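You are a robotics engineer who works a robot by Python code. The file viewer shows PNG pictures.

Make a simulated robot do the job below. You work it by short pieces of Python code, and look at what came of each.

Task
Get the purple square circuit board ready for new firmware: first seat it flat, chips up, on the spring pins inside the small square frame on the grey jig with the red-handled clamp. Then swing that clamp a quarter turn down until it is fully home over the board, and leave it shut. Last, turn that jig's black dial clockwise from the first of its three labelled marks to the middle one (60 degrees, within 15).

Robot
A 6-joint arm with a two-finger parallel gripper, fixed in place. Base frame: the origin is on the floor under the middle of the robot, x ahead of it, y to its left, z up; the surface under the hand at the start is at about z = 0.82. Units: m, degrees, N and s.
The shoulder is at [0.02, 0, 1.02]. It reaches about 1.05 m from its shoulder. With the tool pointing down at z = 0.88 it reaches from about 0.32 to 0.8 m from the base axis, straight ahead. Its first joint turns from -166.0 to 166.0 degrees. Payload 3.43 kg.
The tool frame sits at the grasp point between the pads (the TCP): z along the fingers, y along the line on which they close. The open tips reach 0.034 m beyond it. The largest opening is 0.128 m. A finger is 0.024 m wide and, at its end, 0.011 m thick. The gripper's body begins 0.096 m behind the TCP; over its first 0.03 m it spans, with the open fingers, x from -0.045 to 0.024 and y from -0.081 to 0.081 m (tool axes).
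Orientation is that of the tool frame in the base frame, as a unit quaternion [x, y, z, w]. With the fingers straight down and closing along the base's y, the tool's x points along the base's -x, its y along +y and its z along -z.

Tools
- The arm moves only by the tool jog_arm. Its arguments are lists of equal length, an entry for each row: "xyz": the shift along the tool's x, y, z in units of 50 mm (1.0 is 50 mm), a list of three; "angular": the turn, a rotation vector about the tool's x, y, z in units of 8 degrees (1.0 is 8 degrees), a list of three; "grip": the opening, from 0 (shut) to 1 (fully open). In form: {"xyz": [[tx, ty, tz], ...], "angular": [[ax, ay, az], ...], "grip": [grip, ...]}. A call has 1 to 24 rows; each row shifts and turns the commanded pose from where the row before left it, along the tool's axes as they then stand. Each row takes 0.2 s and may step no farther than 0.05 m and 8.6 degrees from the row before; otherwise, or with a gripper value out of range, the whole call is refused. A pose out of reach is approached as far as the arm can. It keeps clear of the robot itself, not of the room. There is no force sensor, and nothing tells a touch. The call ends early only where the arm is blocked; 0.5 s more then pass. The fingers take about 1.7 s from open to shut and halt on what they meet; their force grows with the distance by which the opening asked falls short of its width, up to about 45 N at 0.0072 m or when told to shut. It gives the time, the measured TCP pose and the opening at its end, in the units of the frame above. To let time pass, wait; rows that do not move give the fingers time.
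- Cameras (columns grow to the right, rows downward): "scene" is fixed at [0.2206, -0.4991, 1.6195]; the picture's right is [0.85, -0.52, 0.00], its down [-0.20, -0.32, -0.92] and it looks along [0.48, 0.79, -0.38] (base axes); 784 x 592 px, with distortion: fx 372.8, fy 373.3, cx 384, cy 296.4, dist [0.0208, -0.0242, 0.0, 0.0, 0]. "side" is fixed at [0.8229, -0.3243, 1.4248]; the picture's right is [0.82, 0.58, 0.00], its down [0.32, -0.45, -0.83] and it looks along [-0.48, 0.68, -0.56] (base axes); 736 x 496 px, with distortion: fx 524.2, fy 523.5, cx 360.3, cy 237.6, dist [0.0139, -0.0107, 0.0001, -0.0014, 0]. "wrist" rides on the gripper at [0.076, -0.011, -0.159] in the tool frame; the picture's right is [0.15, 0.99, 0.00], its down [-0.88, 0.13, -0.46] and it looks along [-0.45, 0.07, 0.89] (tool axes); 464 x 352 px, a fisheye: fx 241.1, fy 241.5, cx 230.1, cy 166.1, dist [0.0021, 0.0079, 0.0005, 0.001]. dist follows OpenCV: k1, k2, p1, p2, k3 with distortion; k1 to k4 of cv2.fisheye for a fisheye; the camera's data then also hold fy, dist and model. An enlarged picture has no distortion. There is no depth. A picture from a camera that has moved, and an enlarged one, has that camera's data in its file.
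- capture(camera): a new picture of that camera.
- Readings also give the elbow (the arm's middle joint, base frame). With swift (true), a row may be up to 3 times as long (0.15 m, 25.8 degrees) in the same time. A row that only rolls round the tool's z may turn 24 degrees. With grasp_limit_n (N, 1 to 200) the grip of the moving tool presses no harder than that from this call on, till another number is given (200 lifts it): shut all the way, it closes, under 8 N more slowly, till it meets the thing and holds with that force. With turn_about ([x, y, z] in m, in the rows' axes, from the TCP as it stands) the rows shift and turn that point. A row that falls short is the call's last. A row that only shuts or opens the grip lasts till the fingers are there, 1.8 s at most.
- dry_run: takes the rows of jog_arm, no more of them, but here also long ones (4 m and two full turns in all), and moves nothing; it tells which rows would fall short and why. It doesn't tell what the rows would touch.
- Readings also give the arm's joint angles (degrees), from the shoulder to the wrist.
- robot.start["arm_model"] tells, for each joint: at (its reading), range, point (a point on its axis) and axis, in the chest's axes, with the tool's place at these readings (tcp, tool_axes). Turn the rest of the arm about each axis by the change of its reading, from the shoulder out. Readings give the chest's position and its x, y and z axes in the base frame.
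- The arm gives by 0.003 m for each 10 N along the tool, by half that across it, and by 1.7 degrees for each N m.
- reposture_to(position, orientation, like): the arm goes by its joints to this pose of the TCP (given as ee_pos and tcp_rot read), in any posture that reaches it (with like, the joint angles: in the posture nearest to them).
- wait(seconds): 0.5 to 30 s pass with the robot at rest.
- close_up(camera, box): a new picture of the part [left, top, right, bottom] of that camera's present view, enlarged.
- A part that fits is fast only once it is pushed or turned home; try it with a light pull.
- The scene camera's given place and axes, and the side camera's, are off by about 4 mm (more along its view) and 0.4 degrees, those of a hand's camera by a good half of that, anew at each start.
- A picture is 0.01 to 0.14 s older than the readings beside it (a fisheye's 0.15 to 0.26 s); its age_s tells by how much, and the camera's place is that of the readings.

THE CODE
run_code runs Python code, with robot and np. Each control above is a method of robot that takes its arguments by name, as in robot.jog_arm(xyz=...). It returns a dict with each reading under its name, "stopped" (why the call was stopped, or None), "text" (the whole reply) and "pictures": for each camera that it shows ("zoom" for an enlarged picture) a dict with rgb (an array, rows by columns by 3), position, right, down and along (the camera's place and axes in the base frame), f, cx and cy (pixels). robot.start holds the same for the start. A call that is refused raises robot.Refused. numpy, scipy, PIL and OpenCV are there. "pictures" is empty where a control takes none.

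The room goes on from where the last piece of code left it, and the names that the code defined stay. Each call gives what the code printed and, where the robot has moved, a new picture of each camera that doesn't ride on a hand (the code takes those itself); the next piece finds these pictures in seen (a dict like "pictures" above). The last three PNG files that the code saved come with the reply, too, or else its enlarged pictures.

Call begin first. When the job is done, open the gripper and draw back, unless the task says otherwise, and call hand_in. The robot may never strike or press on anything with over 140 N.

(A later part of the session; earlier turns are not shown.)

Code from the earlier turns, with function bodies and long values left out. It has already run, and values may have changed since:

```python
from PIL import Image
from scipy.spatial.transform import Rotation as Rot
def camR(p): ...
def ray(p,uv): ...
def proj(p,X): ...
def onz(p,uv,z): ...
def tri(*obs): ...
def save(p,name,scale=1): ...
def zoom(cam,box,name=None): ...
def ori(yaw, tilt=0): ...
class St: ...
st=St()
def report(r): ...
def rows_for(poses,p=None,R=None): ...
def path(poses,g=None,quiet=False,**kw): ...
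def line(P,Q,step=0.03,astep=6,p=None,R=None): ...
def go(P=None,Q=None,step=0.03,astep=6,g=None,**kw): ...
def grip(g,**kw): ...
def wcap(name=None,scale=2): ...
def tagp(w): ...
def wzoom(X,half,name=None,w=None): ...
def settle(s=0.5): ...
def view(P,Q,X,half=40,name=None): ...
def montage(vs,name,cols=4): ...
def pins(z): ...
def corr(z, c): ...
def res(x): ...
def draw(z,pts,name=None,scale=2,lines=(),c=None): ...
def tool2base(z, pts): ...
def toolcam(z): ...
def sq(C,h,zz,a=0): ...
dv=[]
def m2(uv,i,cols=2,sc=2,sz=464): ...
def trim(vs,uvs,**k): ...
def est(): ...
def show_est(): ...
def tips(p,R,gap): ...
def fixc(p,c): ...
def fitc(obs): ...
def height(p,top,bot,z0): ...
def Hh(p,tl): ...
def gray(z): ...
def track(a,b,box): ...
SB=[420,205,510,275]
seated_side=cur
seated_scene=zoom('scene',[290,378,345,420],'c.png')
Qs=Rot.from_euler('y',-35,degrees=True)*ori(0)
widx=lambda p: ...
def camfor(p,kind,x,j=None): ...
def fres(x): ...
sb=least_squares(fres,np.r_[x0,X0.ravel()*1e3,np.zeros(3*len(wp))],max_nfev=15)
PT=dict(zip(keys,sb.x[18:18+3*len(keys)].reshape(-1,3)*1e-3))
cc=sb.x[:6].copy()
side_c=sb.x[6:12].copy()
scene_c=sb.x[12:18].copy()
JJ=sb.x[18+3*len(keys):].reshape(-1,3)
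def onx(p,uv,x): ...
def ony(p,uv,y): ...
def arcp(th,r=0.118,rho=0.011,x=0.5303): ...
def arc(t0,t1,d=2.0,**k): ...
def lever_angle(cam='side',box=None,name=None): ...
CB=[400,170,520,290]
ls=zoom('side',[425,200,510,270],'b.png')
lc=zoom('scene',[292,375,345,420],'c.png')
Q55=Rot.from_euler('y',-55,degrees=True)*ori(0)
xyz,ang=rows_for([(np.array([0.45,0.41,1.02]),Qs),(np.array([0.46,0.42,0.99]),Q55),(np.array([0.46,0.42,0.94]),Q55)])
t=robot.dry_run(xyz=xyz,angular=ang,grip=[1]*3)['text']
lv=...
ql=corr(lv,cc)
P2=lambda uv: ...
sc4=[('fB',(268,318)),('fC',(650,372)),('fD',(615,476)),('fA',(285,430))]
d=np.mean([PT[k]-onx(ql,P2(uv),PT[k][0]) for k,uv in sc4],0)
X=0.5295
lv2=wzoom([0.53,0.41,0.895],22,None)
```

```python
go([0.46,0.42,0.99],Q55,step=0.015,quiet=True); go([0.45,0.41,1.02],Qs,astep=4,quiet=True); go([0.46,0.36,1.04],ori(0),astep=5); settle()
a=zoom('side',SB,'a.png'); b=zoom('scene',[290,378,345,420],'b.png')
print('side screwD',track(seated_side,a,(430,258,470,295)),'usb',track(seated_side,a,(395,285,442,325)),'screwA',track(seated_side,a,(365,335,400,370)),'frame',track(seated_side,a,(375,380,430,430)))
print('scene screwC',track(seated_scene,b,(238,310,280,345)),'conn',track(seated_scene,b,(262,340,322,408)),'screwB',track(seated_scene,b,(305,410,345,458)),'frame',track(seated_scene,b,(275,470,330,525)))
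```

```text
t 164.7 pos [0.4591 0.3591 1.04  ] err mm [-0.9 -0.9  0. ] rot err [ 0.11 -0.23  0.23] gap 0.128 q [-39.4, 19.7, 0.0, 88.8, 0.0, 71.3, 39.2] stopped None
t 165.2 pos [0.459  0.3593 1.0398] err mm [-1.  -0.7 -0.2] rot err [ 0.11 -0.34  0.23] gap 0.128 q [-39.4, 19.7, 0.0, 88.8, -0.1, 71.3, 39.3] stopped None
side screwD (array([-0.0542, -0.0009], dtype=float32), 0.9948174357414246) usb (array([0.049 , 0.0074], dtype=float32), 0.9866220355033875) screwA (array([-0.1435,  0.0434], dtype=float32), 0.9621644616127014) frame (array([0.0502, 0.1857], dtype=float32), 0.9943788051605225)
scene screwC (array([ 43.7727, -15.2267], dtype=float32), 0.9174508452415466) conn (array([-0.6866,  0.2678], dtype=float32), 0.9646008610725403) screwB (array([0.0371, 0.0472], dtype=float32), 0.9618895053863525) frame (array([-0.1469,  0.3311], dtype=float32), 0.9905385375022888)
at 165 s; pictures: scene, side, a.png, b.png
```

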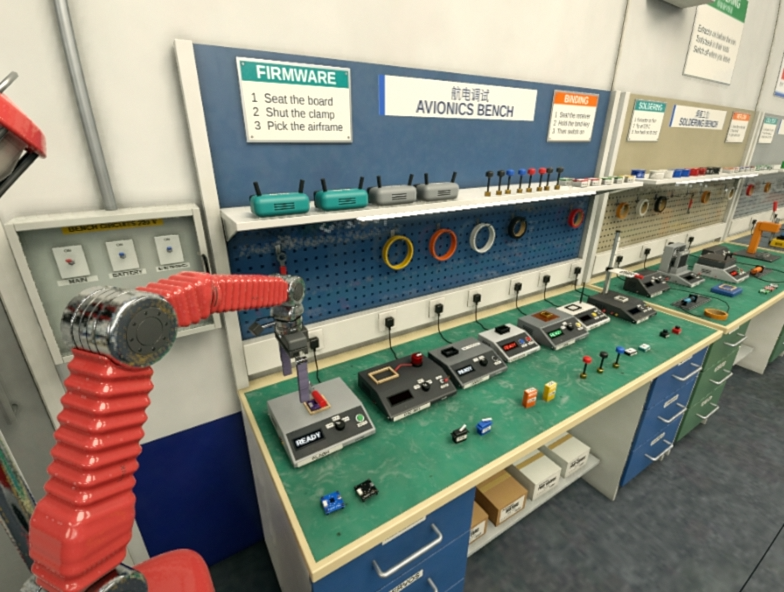

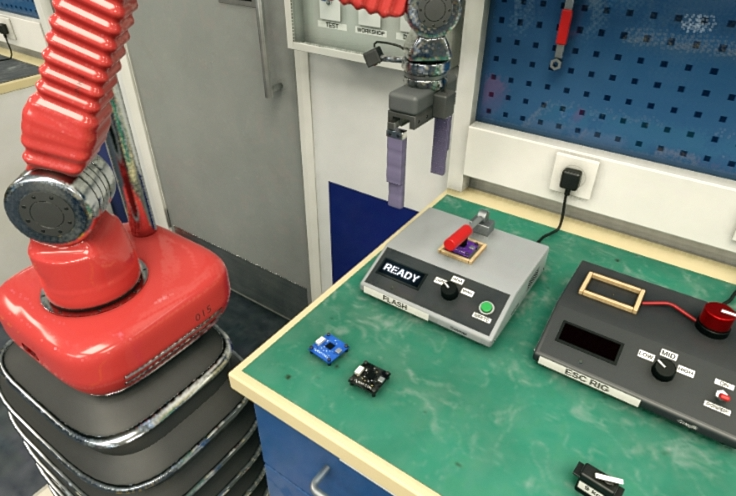

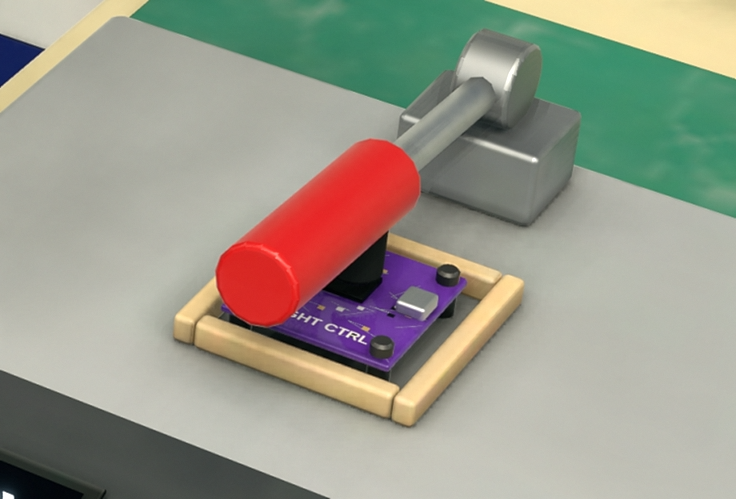

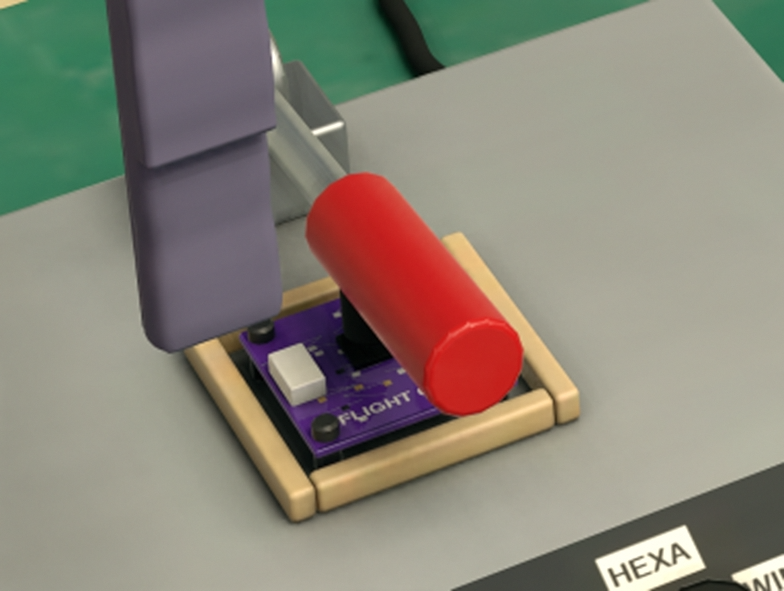

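```python
refc=a
go([0.5305,0.367,1.0],ori(90),g=0.0); settle(0.8)
# handle top surface at r=0.134, lever 5 deg
Pc=arcp(5,r=0.134); Pc[0]=0.5305; print(Pc)
go(Pc+[0,0,0.004],step=0.008,quiet=True); st.last=robot.wait(seconds=0.5); p,R,w=show_est(); off0=(p-st.p)[2]
for dz in (0.006,0.004,0.003,0.003):
    go(st.p-[0,0,dz],step=0.002,quiet=True); st.last=robot.wait(seconds=0.5); p,R,w=show_est()
    cur=zoom('side',SB); print('  N',round(((p-st.p)[2]-off0)/0.0003),'handle',track(refc,cur,(212,275,290,332)),'board',track(refc,cur,(395,285,442,325)))
save(cur,'a.png')
go(st.p+[0,0,0.016],step=0.004,quiet=True); go(st.p+[0,0,0.06],step=0.02); settle()
cur=zoom('side',SB,'b.png'); print('handle',track(refc,cur,(212,275,290,332)),'board',track(refc,cur,(395,285,442,325)))
```

```text
t 168.7 pos [0.5301 0.3673 0.9999] err mm [-0.4  0.3 -0.1] rot err [-0.16  0.    0.08] gap 0.0377 q [-35.8, 30.2, 0.0, 78.6, -0.2, 71.3, -54.1] stopped None
t 169.7 pos [0.5292 0.3683 1.    ] err mm [-1.3  1.3  0. ] rot err [ 0.08 -0.08  0.  ] gap 0.0077 q [-35.8, 30.1, 0.0, 78.9, 0.0, 70.9, -54.2] stopped None
[0.5305 0.3702 0.9683]
est [0.5282 0.3705 0.9718] vs cmd mm [-2.3  0.3 -0.5] rot [-0.07 -0.07  0.09]
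est [0.5291 0.3698 0.9694] vs cmd mm [-1.4 -0.3  3. ] rot [-0.19 -0.2   0.04]
  N 12 handle (array([-0.0745,  0.0079], dtype=float32), 0.9941701292991638) board (array([-0.0109,  0.0303], dtype=float32), 0.9979686737060547)
est [0.5293 0.3698 0.9692] vs cmd mm [-1.2 -0.4  6.9] rot [-0.24 -0.14  0.01]
  N 25 handle (array([-0.0838,  0.0161], dtype=float32), 0.9939407706260681) board (array([-0.0253,  0.0502], dtype=float32), 0.9979018568992615)
est [0.5288 0.3695 0.9697] vs cmd mm [-1.7 -0.7 10.3] rot [-0.25 -0.08 -0.08]
  N 36 handle (array([-0.077 ,  0.0177], dtype=float32), 0.9942779541015625) board (array([-0.0287,  0.0504], dtype=float32), 0.9978657960891724)
est [0.5287 0.3695 0.9696] vs cmd mm [-1.8 -0.7 13.2] rot [-0.34 -0.14 -0.1 ]
  N 46 handle (array([-0.0709,  0.0217], dtype=float32), 0.9939979314804077) board (array([-0.0081,  0.0513], dtype=float32), 0.9977343082427979)
t 179.0 pos [0.5293 0.3718 1.0324] err mm [-1.2  1.6  0.1] rot err [-0.   -0.16  0.  ] gap 0.0 q [-36.1, 29.4, 0.0, 75.2, 0.0, 75.4, -53.9] stopped None
t 179.5 pos [0.5293 0.3718 1.0323] err mm [-1.2  1.6 -0. ] rot err [-0. -0.  0.] gap 0.0 q [-36.1, 29.4, 0.0, 75.1, 0.0, 75.4, -53.9] stopped None
handle (array([0.0265, 0.003 ], dtype=float32), 0.9989848136901855) board (array([0.0244, 0.0056], dtype=float32), 0.9991993308067322)
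at 179 s; pictures: scene, side, a.png, b.png
```

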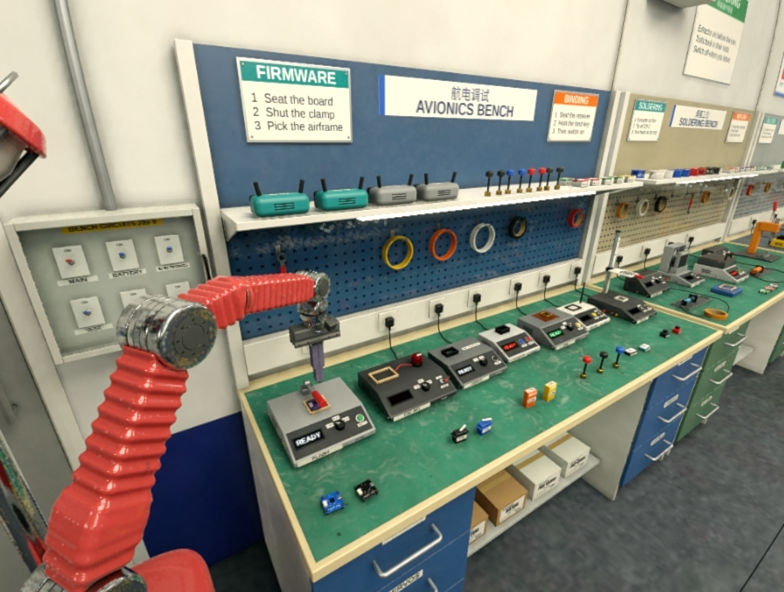

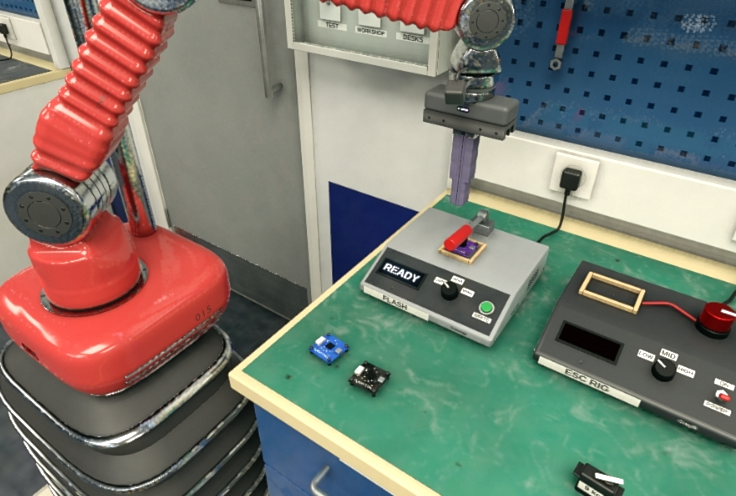

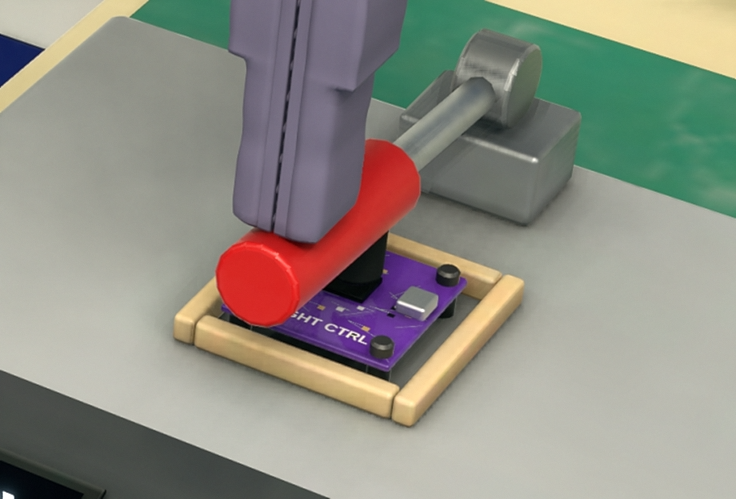

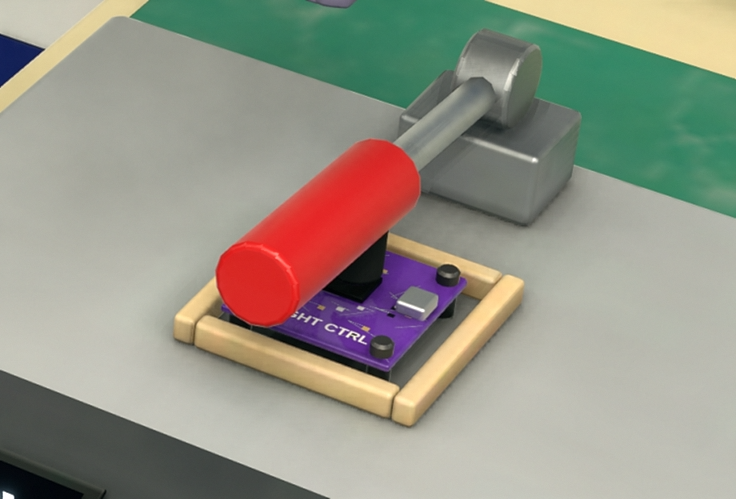

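```python
Pp=np.array([PT[k] for k in ('dh1','dh2','dh3','dh4','dq','dw1','dw2')]); n=np.linalg.svd(Pp-Pp.mean(0))[2][2]; n*=np.sign(n[2]); print(n)
AL=np.degrees(np.arctan2(-n[1],n[2])); n=np.array([0,-np.sin(np.radians(AL)),np.cos(np.radians(AL))]); up=np.cross(n,[1,0,0]); print(AL,up,(PT['dpin']-Pp.mean(0))@n)
def onplane(q,uv,P0):
    o,d=ray(q,uv); return o+d*((P0-o)@n)/(d@n)
top0=PT['dpin']-0.0007*n
for i,pts in ((0,[(440,390),(441,567),(355,480),(529,478)]),(1,[(1370,390),(1370,553),(1291,470),(1451,468)])):
    q=camfor(dv[i],'w',sb.x,JJ[widx(dv[i])]); Q=np.array([onplane(q,m2(uv,i),top0) for uv in pts]); print(Q.mean(0),np.linalg.norm(Q[0]-Q[1]),np.linalg.norm(Q[2]-Q[3]))
Dc=np.array([0.5586,0.3016,0.8778])
def dpose(h,yaw): return Dc+n*(0.034+h),ori(yaw,AL)
xyz,ang=rows_for([dpose(0.06,135),dpose(-0.013,135),dpose(-0.013,75)])
t=robot.dry_run(xyz=xyz,angular=ang,grip=[0.4]*3)['text']; print(t)
if t.startswith('every'):
    go([0.55,0.29,1.02],g=0.42,quiet=True)
    go(*dpose(0.06,135),step=0.02,astep=5,quiet=True)
    go(*dpose(0.010,135),step=0.01); settle()
    p,R,w=show_est()
    z=wzoom(Dc,55,None,w)
    circ=lambda c,r:[c+r*(np.cos(a)*np.array([1,0,0])+np.sin(a)*up) for a in np.linspace(0,2*np.pi,37)]
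    draw(z,[Dc],'a.png',lines=[circ(Dc,0.013)]+tips(p,R,st.last['finger_gap']))
    DB=[415,250,505,320]; zoom('side',DB,'b.png'); zoom('scene',[310,395,370,440],'c.png')
```

```text
[ 0.0013 -0.4047  0.9145]
23.869981599888497 [-0.      0.9145  0.4047] 0.01913916322176194
[0.5585 0.3015 0.8777] 0.024377410117321915 0.024346871811642436
[0.5582 0.3015 0.8777] 0.024555897090748815 0.02402443479735685
every row is in reach
t 184.6 pos [0.5561 0.2839 0.9193] err mm [-2.5  0.1  1.3] rot err [ 0.04 -0.15 -0.09] gap 0.0533 q [-18.8, 27.4, 0.0, 99.1, 30.4, 49.4, -135.3] stopped None
t 185.1 pos [0.5561 0.2838 0.9195] err mm [-2.5  0.   1.5] rot err [ 0.17 -0.18 -0.14] gap 0.0533 q [-18.7, 27.3, 0.0, 99.1, 30.4, 49.4, -135.3] stopped None
est [0.5561 0.2838 0.9182] vs cmd mm [-2.5  0.   0.2] rot [ 0.15 -0.17 -0.18]
at 185 s; pictures: scene, side, a.png, b.png, c.png
```

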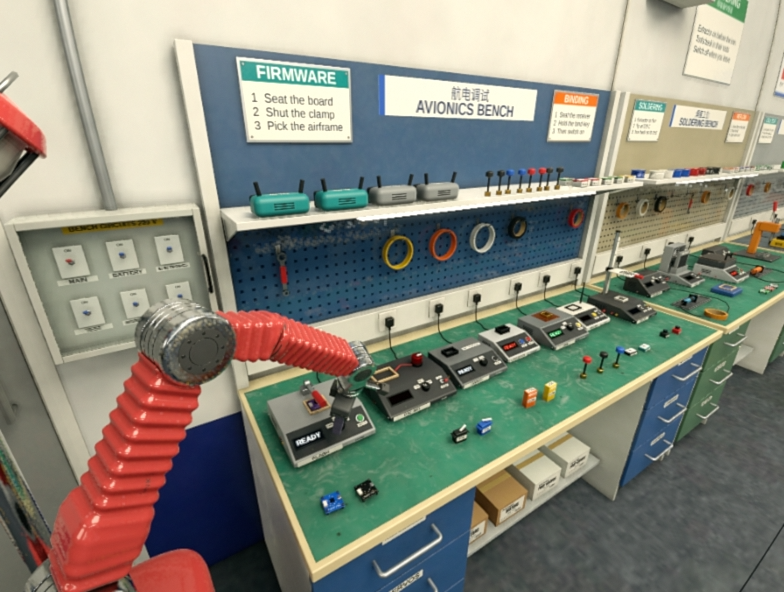

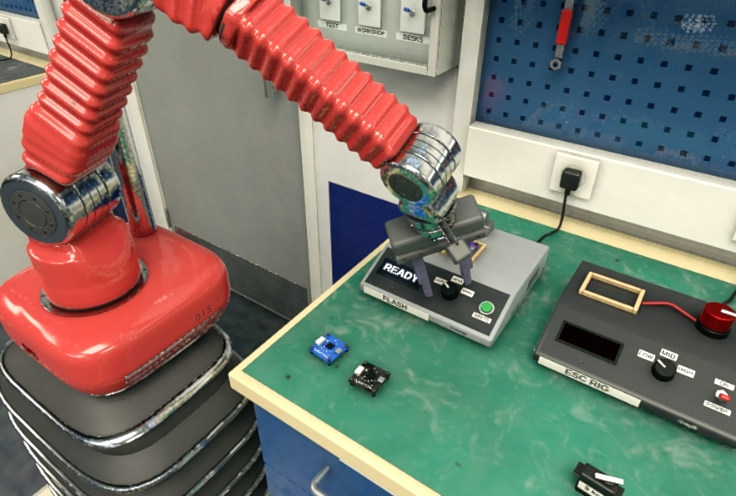

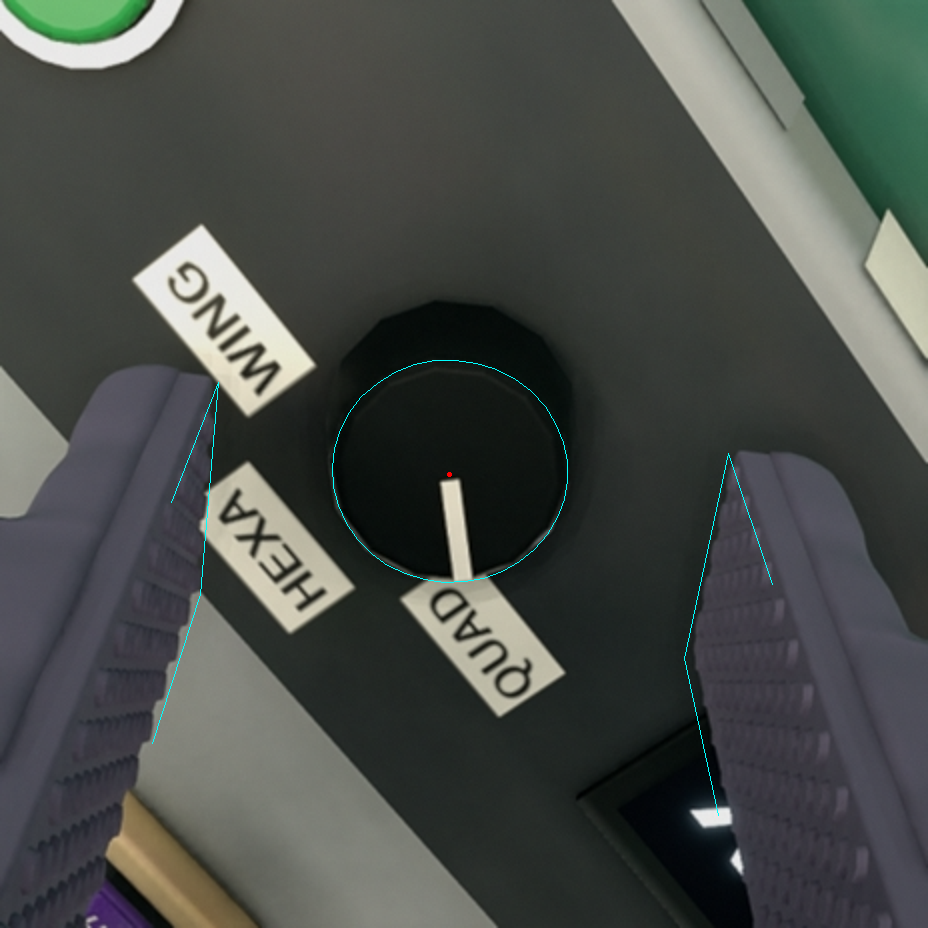

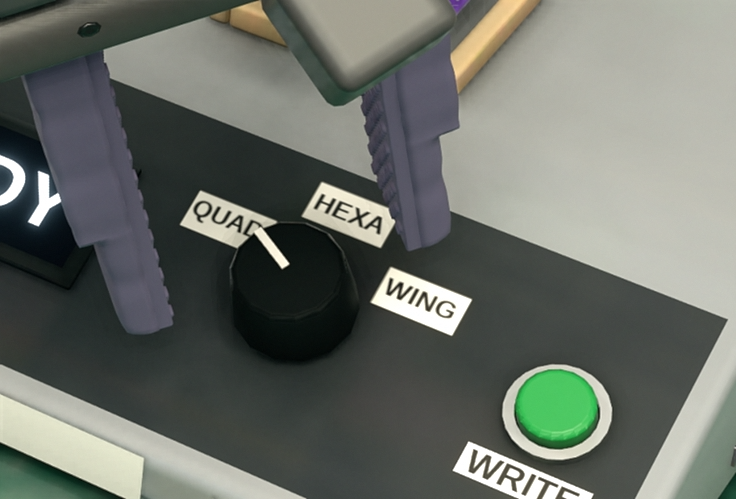

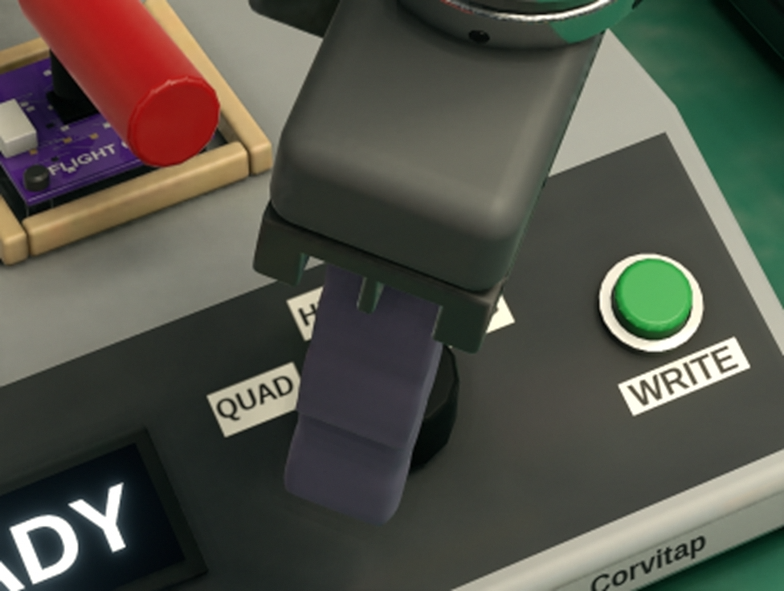

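```python
bias=np.array([0.0018,0,-0.0005])
P,Q=dpose(-0.012,135); go(P+bias,Q,step=0.005); settle()
p,R,w=show_est(); e=p-P; print('off axis mm',e[0]*1e3,e@up*1e3,'along',e@n*1e3)
if np.hypot(e[0],e@up)>0.0009:
    bias-=e-(e@n)*n; go(P+bias,Q,step=0.005); settle()
    p,R,w=show_est(); e=p-P; print('off axis mm',e[0]*1e3,e@up*1e3,'along',e@n*1e3)
if np.hypot(e[0],e@up)<0.002 and abs(e@n)<0.003:
    grip(0.0,grasp_limit_n=18); settle(0.8)
    p,R,w=show_est(); e=p-P; print('off axis mm',e[0]*1e3,e@up*1e3,'along',e@n*1e3)
z=wzoom(Dc,55,None); save(z,'a.png',2); zoom('side',DB,'b.png');
```

```text
t 186.7 pos [0.5589 0.2923 0.8989] err mm [-1.5 -0.4  1.5] rot err [ 0.16 -0.16 -0.25] gap 0.0533 q [-19.5, 29.5, 0.0, 98.9, 31.3, 47.4, -135.9] stopped None
t 187.2 pos [0.5591 0.2923 0.8985] err mm [-1.3 -0.4  1.1] rot err [ 0.16 -0.16 -0.25] gap 0.0533 q [-19.5, 29.5, 0.0, 98.9, 31.3, 47.4, -135.9] stopped None
est [0.559  0.2925 0.8984] vs cmd mm [-1.4 -0.2  1. ] rot [ 0.23 -0.16 -0.2 ]
off axis mm 0.43795983284344864 -0.012290976573954891 along 0.5708786325746303
t 189.3 pos [0.5592 0.2919 0.8988] err mm [-1.2 -0.8  1.4] rot err [-0.01  0.03 -0.21] gap 0.0279 q [-19.5, 29.6, 0.0, 98.7, 31.2, 47.7, -135.8] stopped None
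t 190.1 pos [0.5592 0.2919 0.8988] err mm [-1.2 -0.8  1.4] rot err [-0.01  0.03 -0.21] gap 0.0279 q [-19.5, 29.6, 0.0, 98.7, 31.2, 47.7, -135.8] stopped None
est [0.5594 0.2923 0.8984] vs cmd mm [-1.  -0.4  1. ] rot [ 0.14  0.02 -0.05]
off axis mm 0.8480317896387701 -0.1467366010971675 along 0.5892708316905169
at 190 s; pictures: scene, side, a.png, b.png
```

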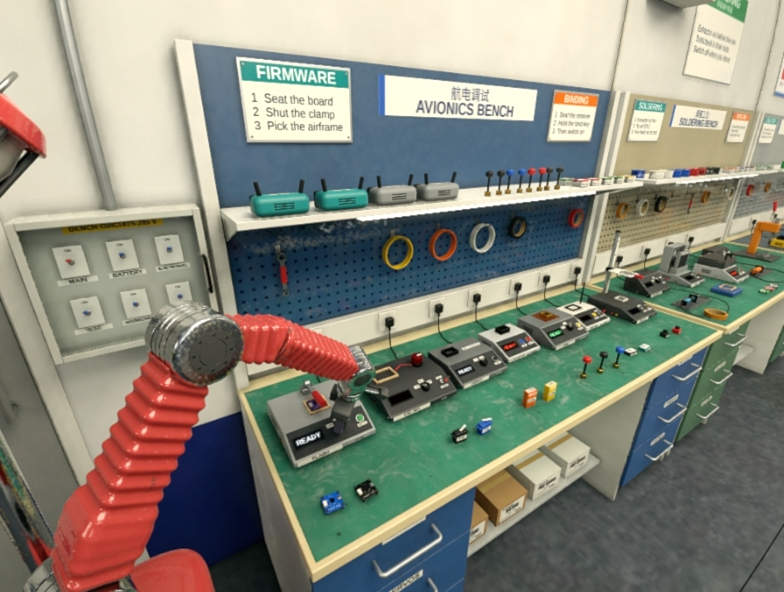

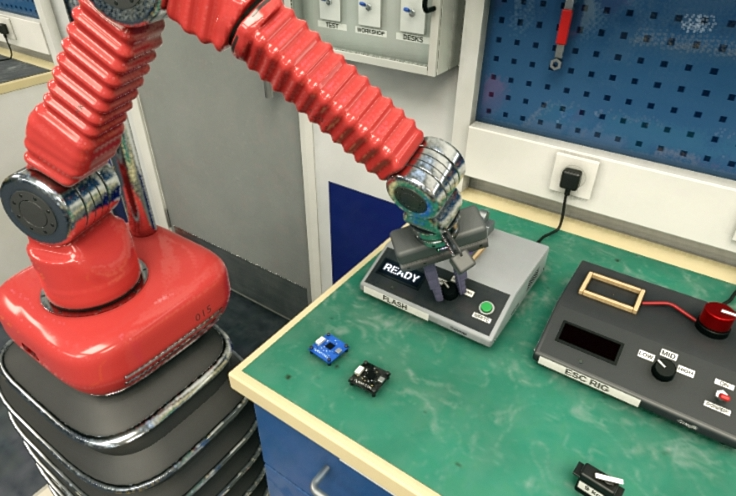

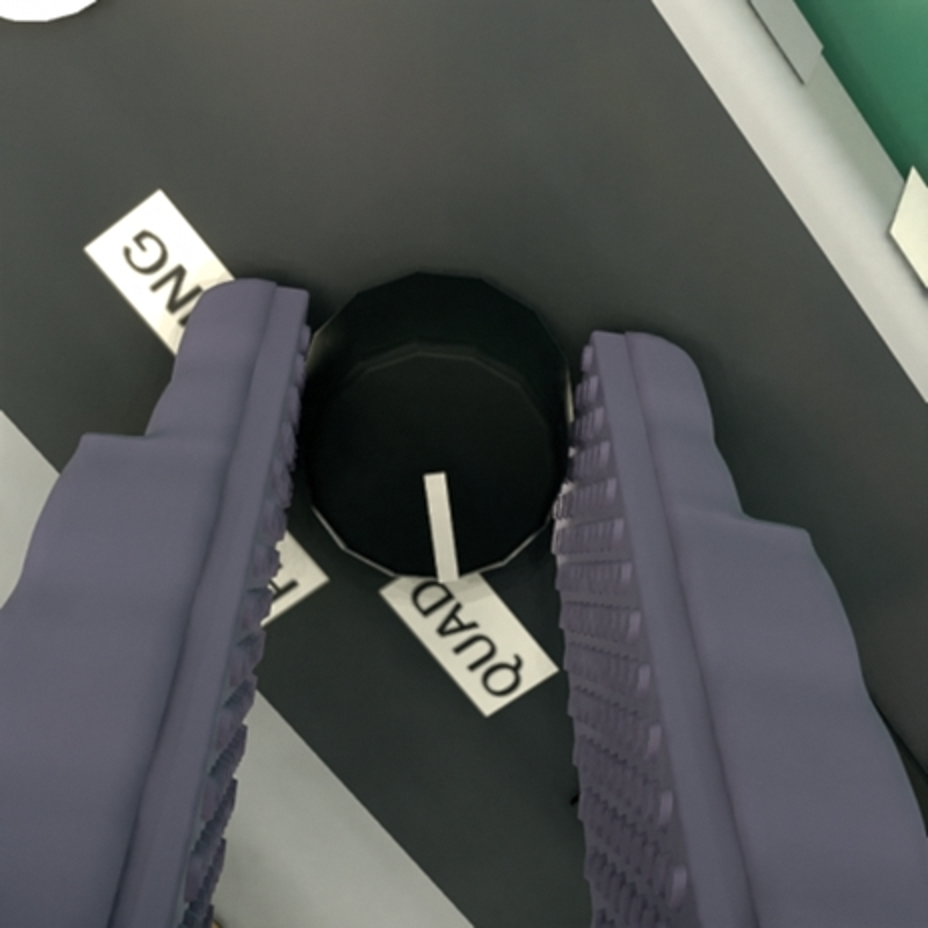

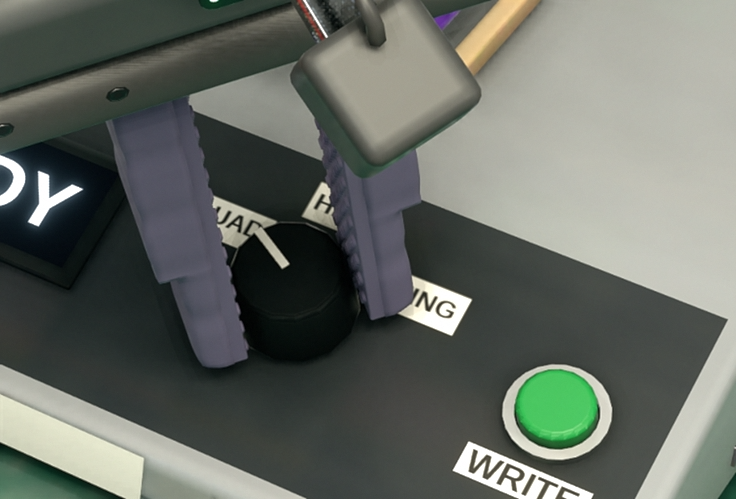

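```python
def pointer(z,c=None):
    q=corr(z,cc) if 'tR' in z else fixc(z,c); im=z['rgb'].astype(float)
    m=(im.min(2)>115); ys,xs=np.nonzero(m)
    d=np.c_[(xs-q['cx'])/q['f'],(ys-q['cy'])/q['f'],np.ones(len(xs))]@camR(q)
    P=q['position']+d*(((Dc+0.0007*n-q['position'])@n)/(d@n))[:,None]-Dc
    A=np.c_[P[:,0],P@up]; A=A[np.linalg.norm(A,axis=1)<0.0105]
    v=np.linalg.svd(A-A.mean(0),full_matrices=False)[2][0]; v*=np.sign(v@A.mean(0))
    return round(float(np.degrees(np.arctan2(v[0],v[1]))),1),len(A)
print('start',pointer(z))
for yaw in (105,75):
    go(st.p,ori(yaw,AL),astep=3,quiet=True); settle()
    z=wzoom(Dc,55,None); print(yaw,'pointer',pointer(z))
save(z,'a.png',2); zoom('side',DB,'b.png');
```

```text
start (-60.0, 460)
t 192.9 pos [0.559  0.2919 0.8989] err mm [-1.4 -0.8  1.5] rot err [ 0.16  0.08 -0.2 ] gap 0.0279 q [-19.5, 29.6, 0.0, 98.6, 31.0, 47.8, -105.6] stopped None
105 pointer (-29.9, 379)
t 195.9 pos [0.5587 0.2918 0.8989] err mm [-1.7 -0.9  1.5] rot err [ 0.17  0.01 -0.2 ] gap 0.0279 q [-19.5, 29.5, 0.0, 98.9, 31.3, 47.6, -76.0] stopped None
75 pointer (-0.1, 456)
at 196 s; pictures: scene, side, a.png, b.png
```

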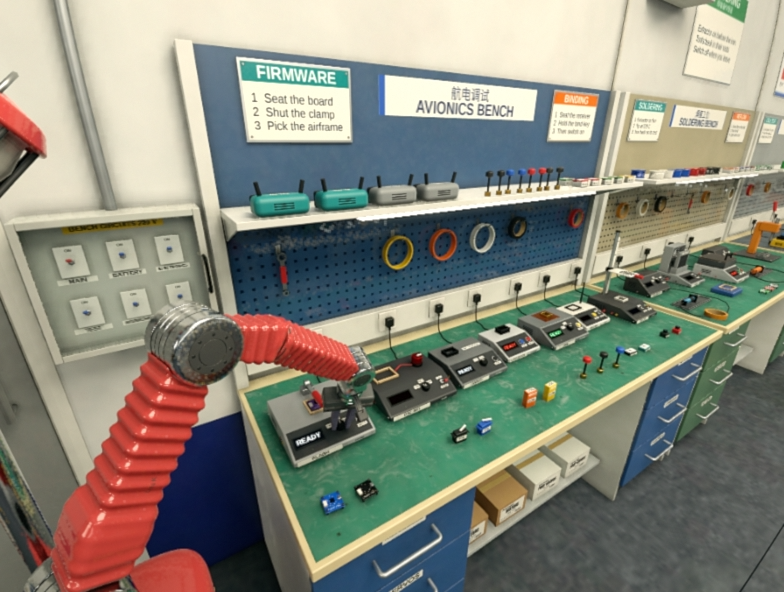

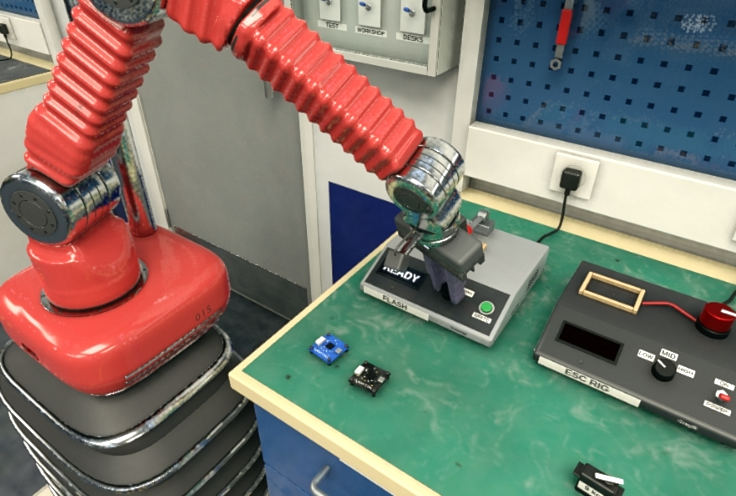

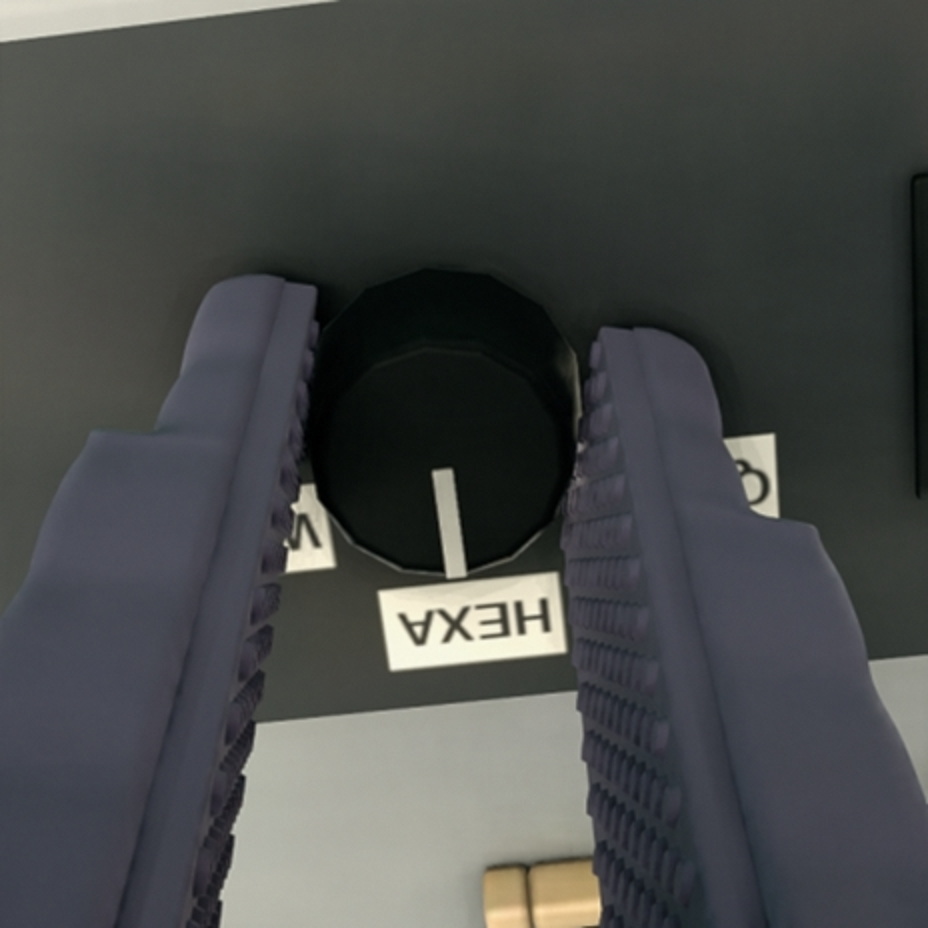

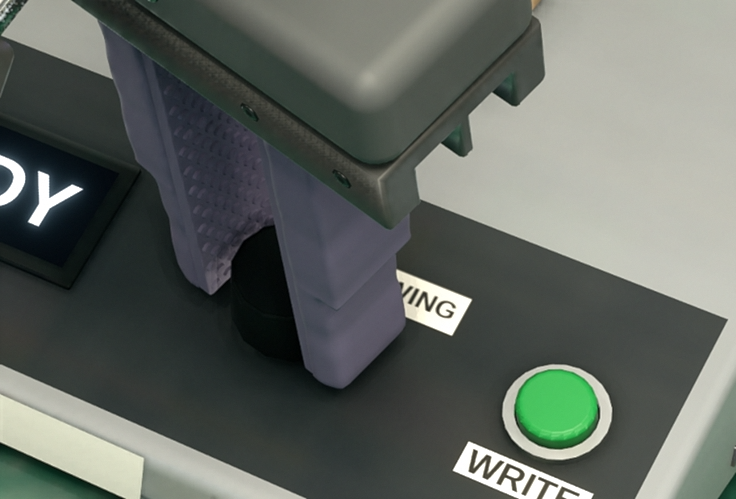

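```python
grip(0.38); settle(0.6)
go(st.p+n*0.03,step=0.006,quiet=True); go(st.p+n*0.06,step=0.02); settle()
z=wzoom(Dc,45,None); print('pointer after release',pointer(z))
go([0.50,0.26,1.08],ori(90),g=1.0,step=0.02,astep=5); go([0.42,0.26,1.13],ori(45),step=0.02); settle(3.0)
fin=zoom('side',SB); print('handle',track(refc,fin,(212,275,290,332)),'board',track(seated_side,fin,(395,285,442,325)))
zd=zoom('side',DB); print('pointer side',pointer(zd,side_c))
zoom('side',[350,190,560,350],'a.png'); zoom('scene',[260,360,390,470],'b.png')
w=wcap(); save(wzoom([0.535,0.37,0.88],75,None,w),'c.png',2)
```

```text
t 196.8 pos [0.5571 0.2918 0.8977] err mm [-3.3 -0.9  0.3] rot err [ 0.1   0.1  -0.19] gap 0.0488 q [-19.5, 29.5, 0.0, 99.0, 31.3, 47.5, -76.0] stopped None
t 197.4 pos [0.5571 0.2919 0.8978] err mm [-3.3 -0.8  0.4] rot err [ 0.1   0.1  -0.19] gap 0.0488 q [-19.5, 29.5, 0.0, 99.0, 31.3, 47.5, -76.0] stopped None
t 200.4 pos [0.5581 0.2577 0.9811] err mm [-2.3  1.4  1.4] rot err [ 0.17  0.01 -0.2 ] gap 0.0488 q [-16.1, 22.4, 0.0, 96.8, 27.8, 56.9, -73.3] stopped None
t 200.9 pos [0.5581 0.258  0.9808] err mm [-2.3  1.7  1.1] rot err [ 0.1   0.1  -0.19] gap 0.0488 q [-16.2, 22.5, 0.0, 96.8, 27.8, 56.9, -73.3] stopped None
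pointer after release (0.2, 379)
t 202.6 pos [0.4974 0.2601 1.0808] err mm [-2.6  0.1  0.8] rot err [-0.16  0.   -0.08] gap 0.128 q [-28.7, 15.5, 0.0, 88.8, -0.1, 75.8, -61.2] stopped None
t 204.8 pos [0.4175 0.2601 1.1298] err mm [-2.5  0.1 -0.2] rot err [ 0.42  0.18 -0.08] gap 0.128 q [-32.9, 4.6, 0.0, 95.4, 0.3, 79.8, -12.0] stopped None
t 207.8 pos [0.4178 0.2601 1.1297] err mm [-2.2  0.1 -0.3] rot err [ 0.36  0.03 -0.08] gap 0.128 q [-32.9, 4.7, 0.0, 95.4, 0.3, 79.8, -12.2] stopped None
handle (array([ 0.0351, -0.0045], dtype=float32), 0.9988611340522766) board (array([ 0.0689, -0.0128], dtype=float32), 0.9862996935844421)
pointer side (-0.3, 370)
at 208 s; pictures: scene, side, a.png, b.png, c.png
```

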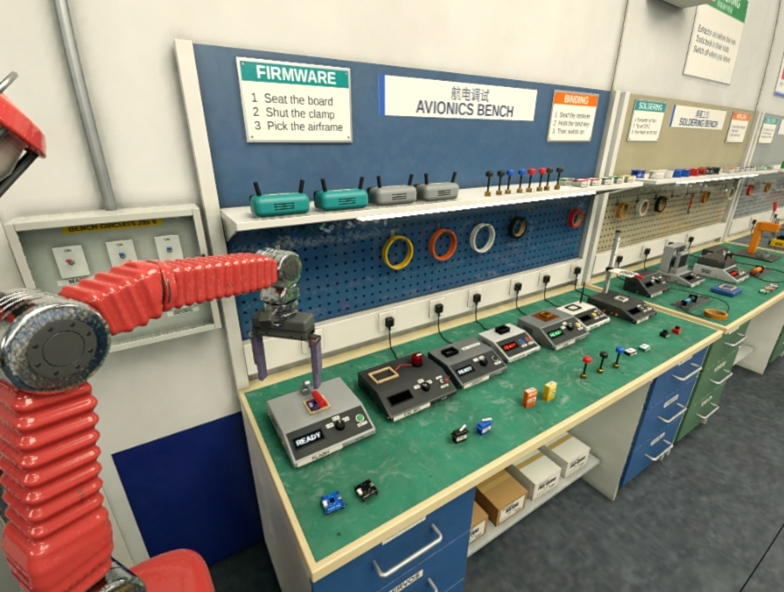

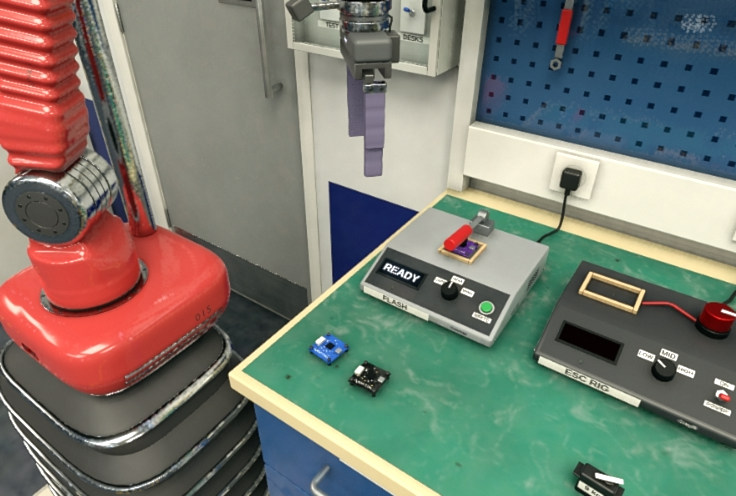

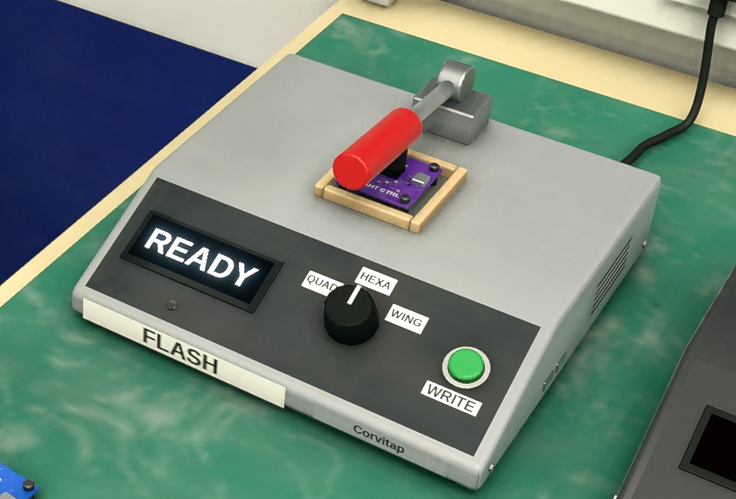

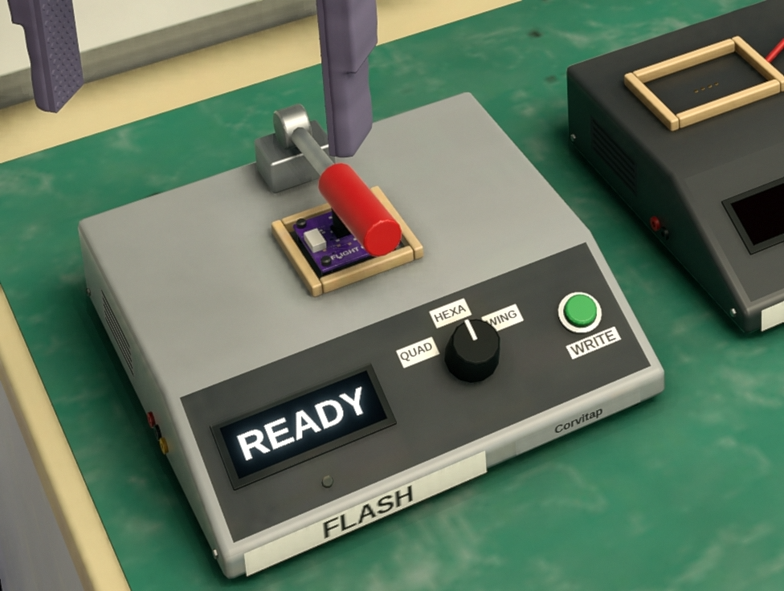

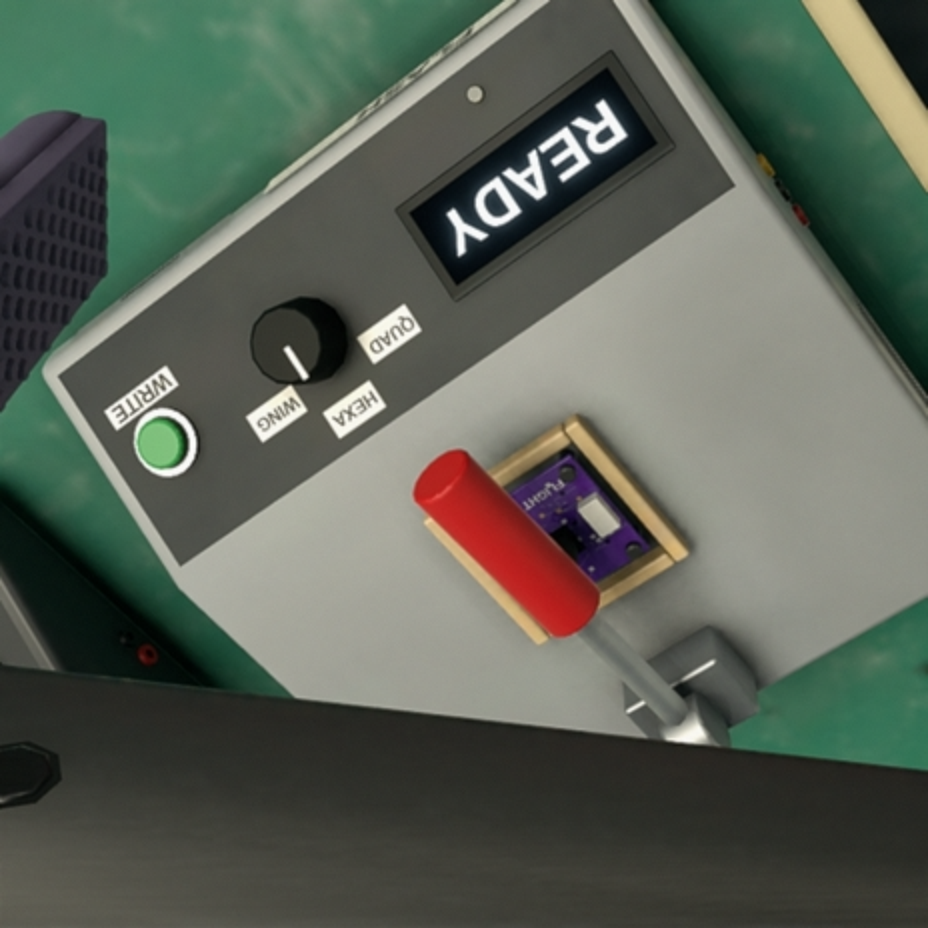

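Request:
hand_in()

```text
Handed in.
```

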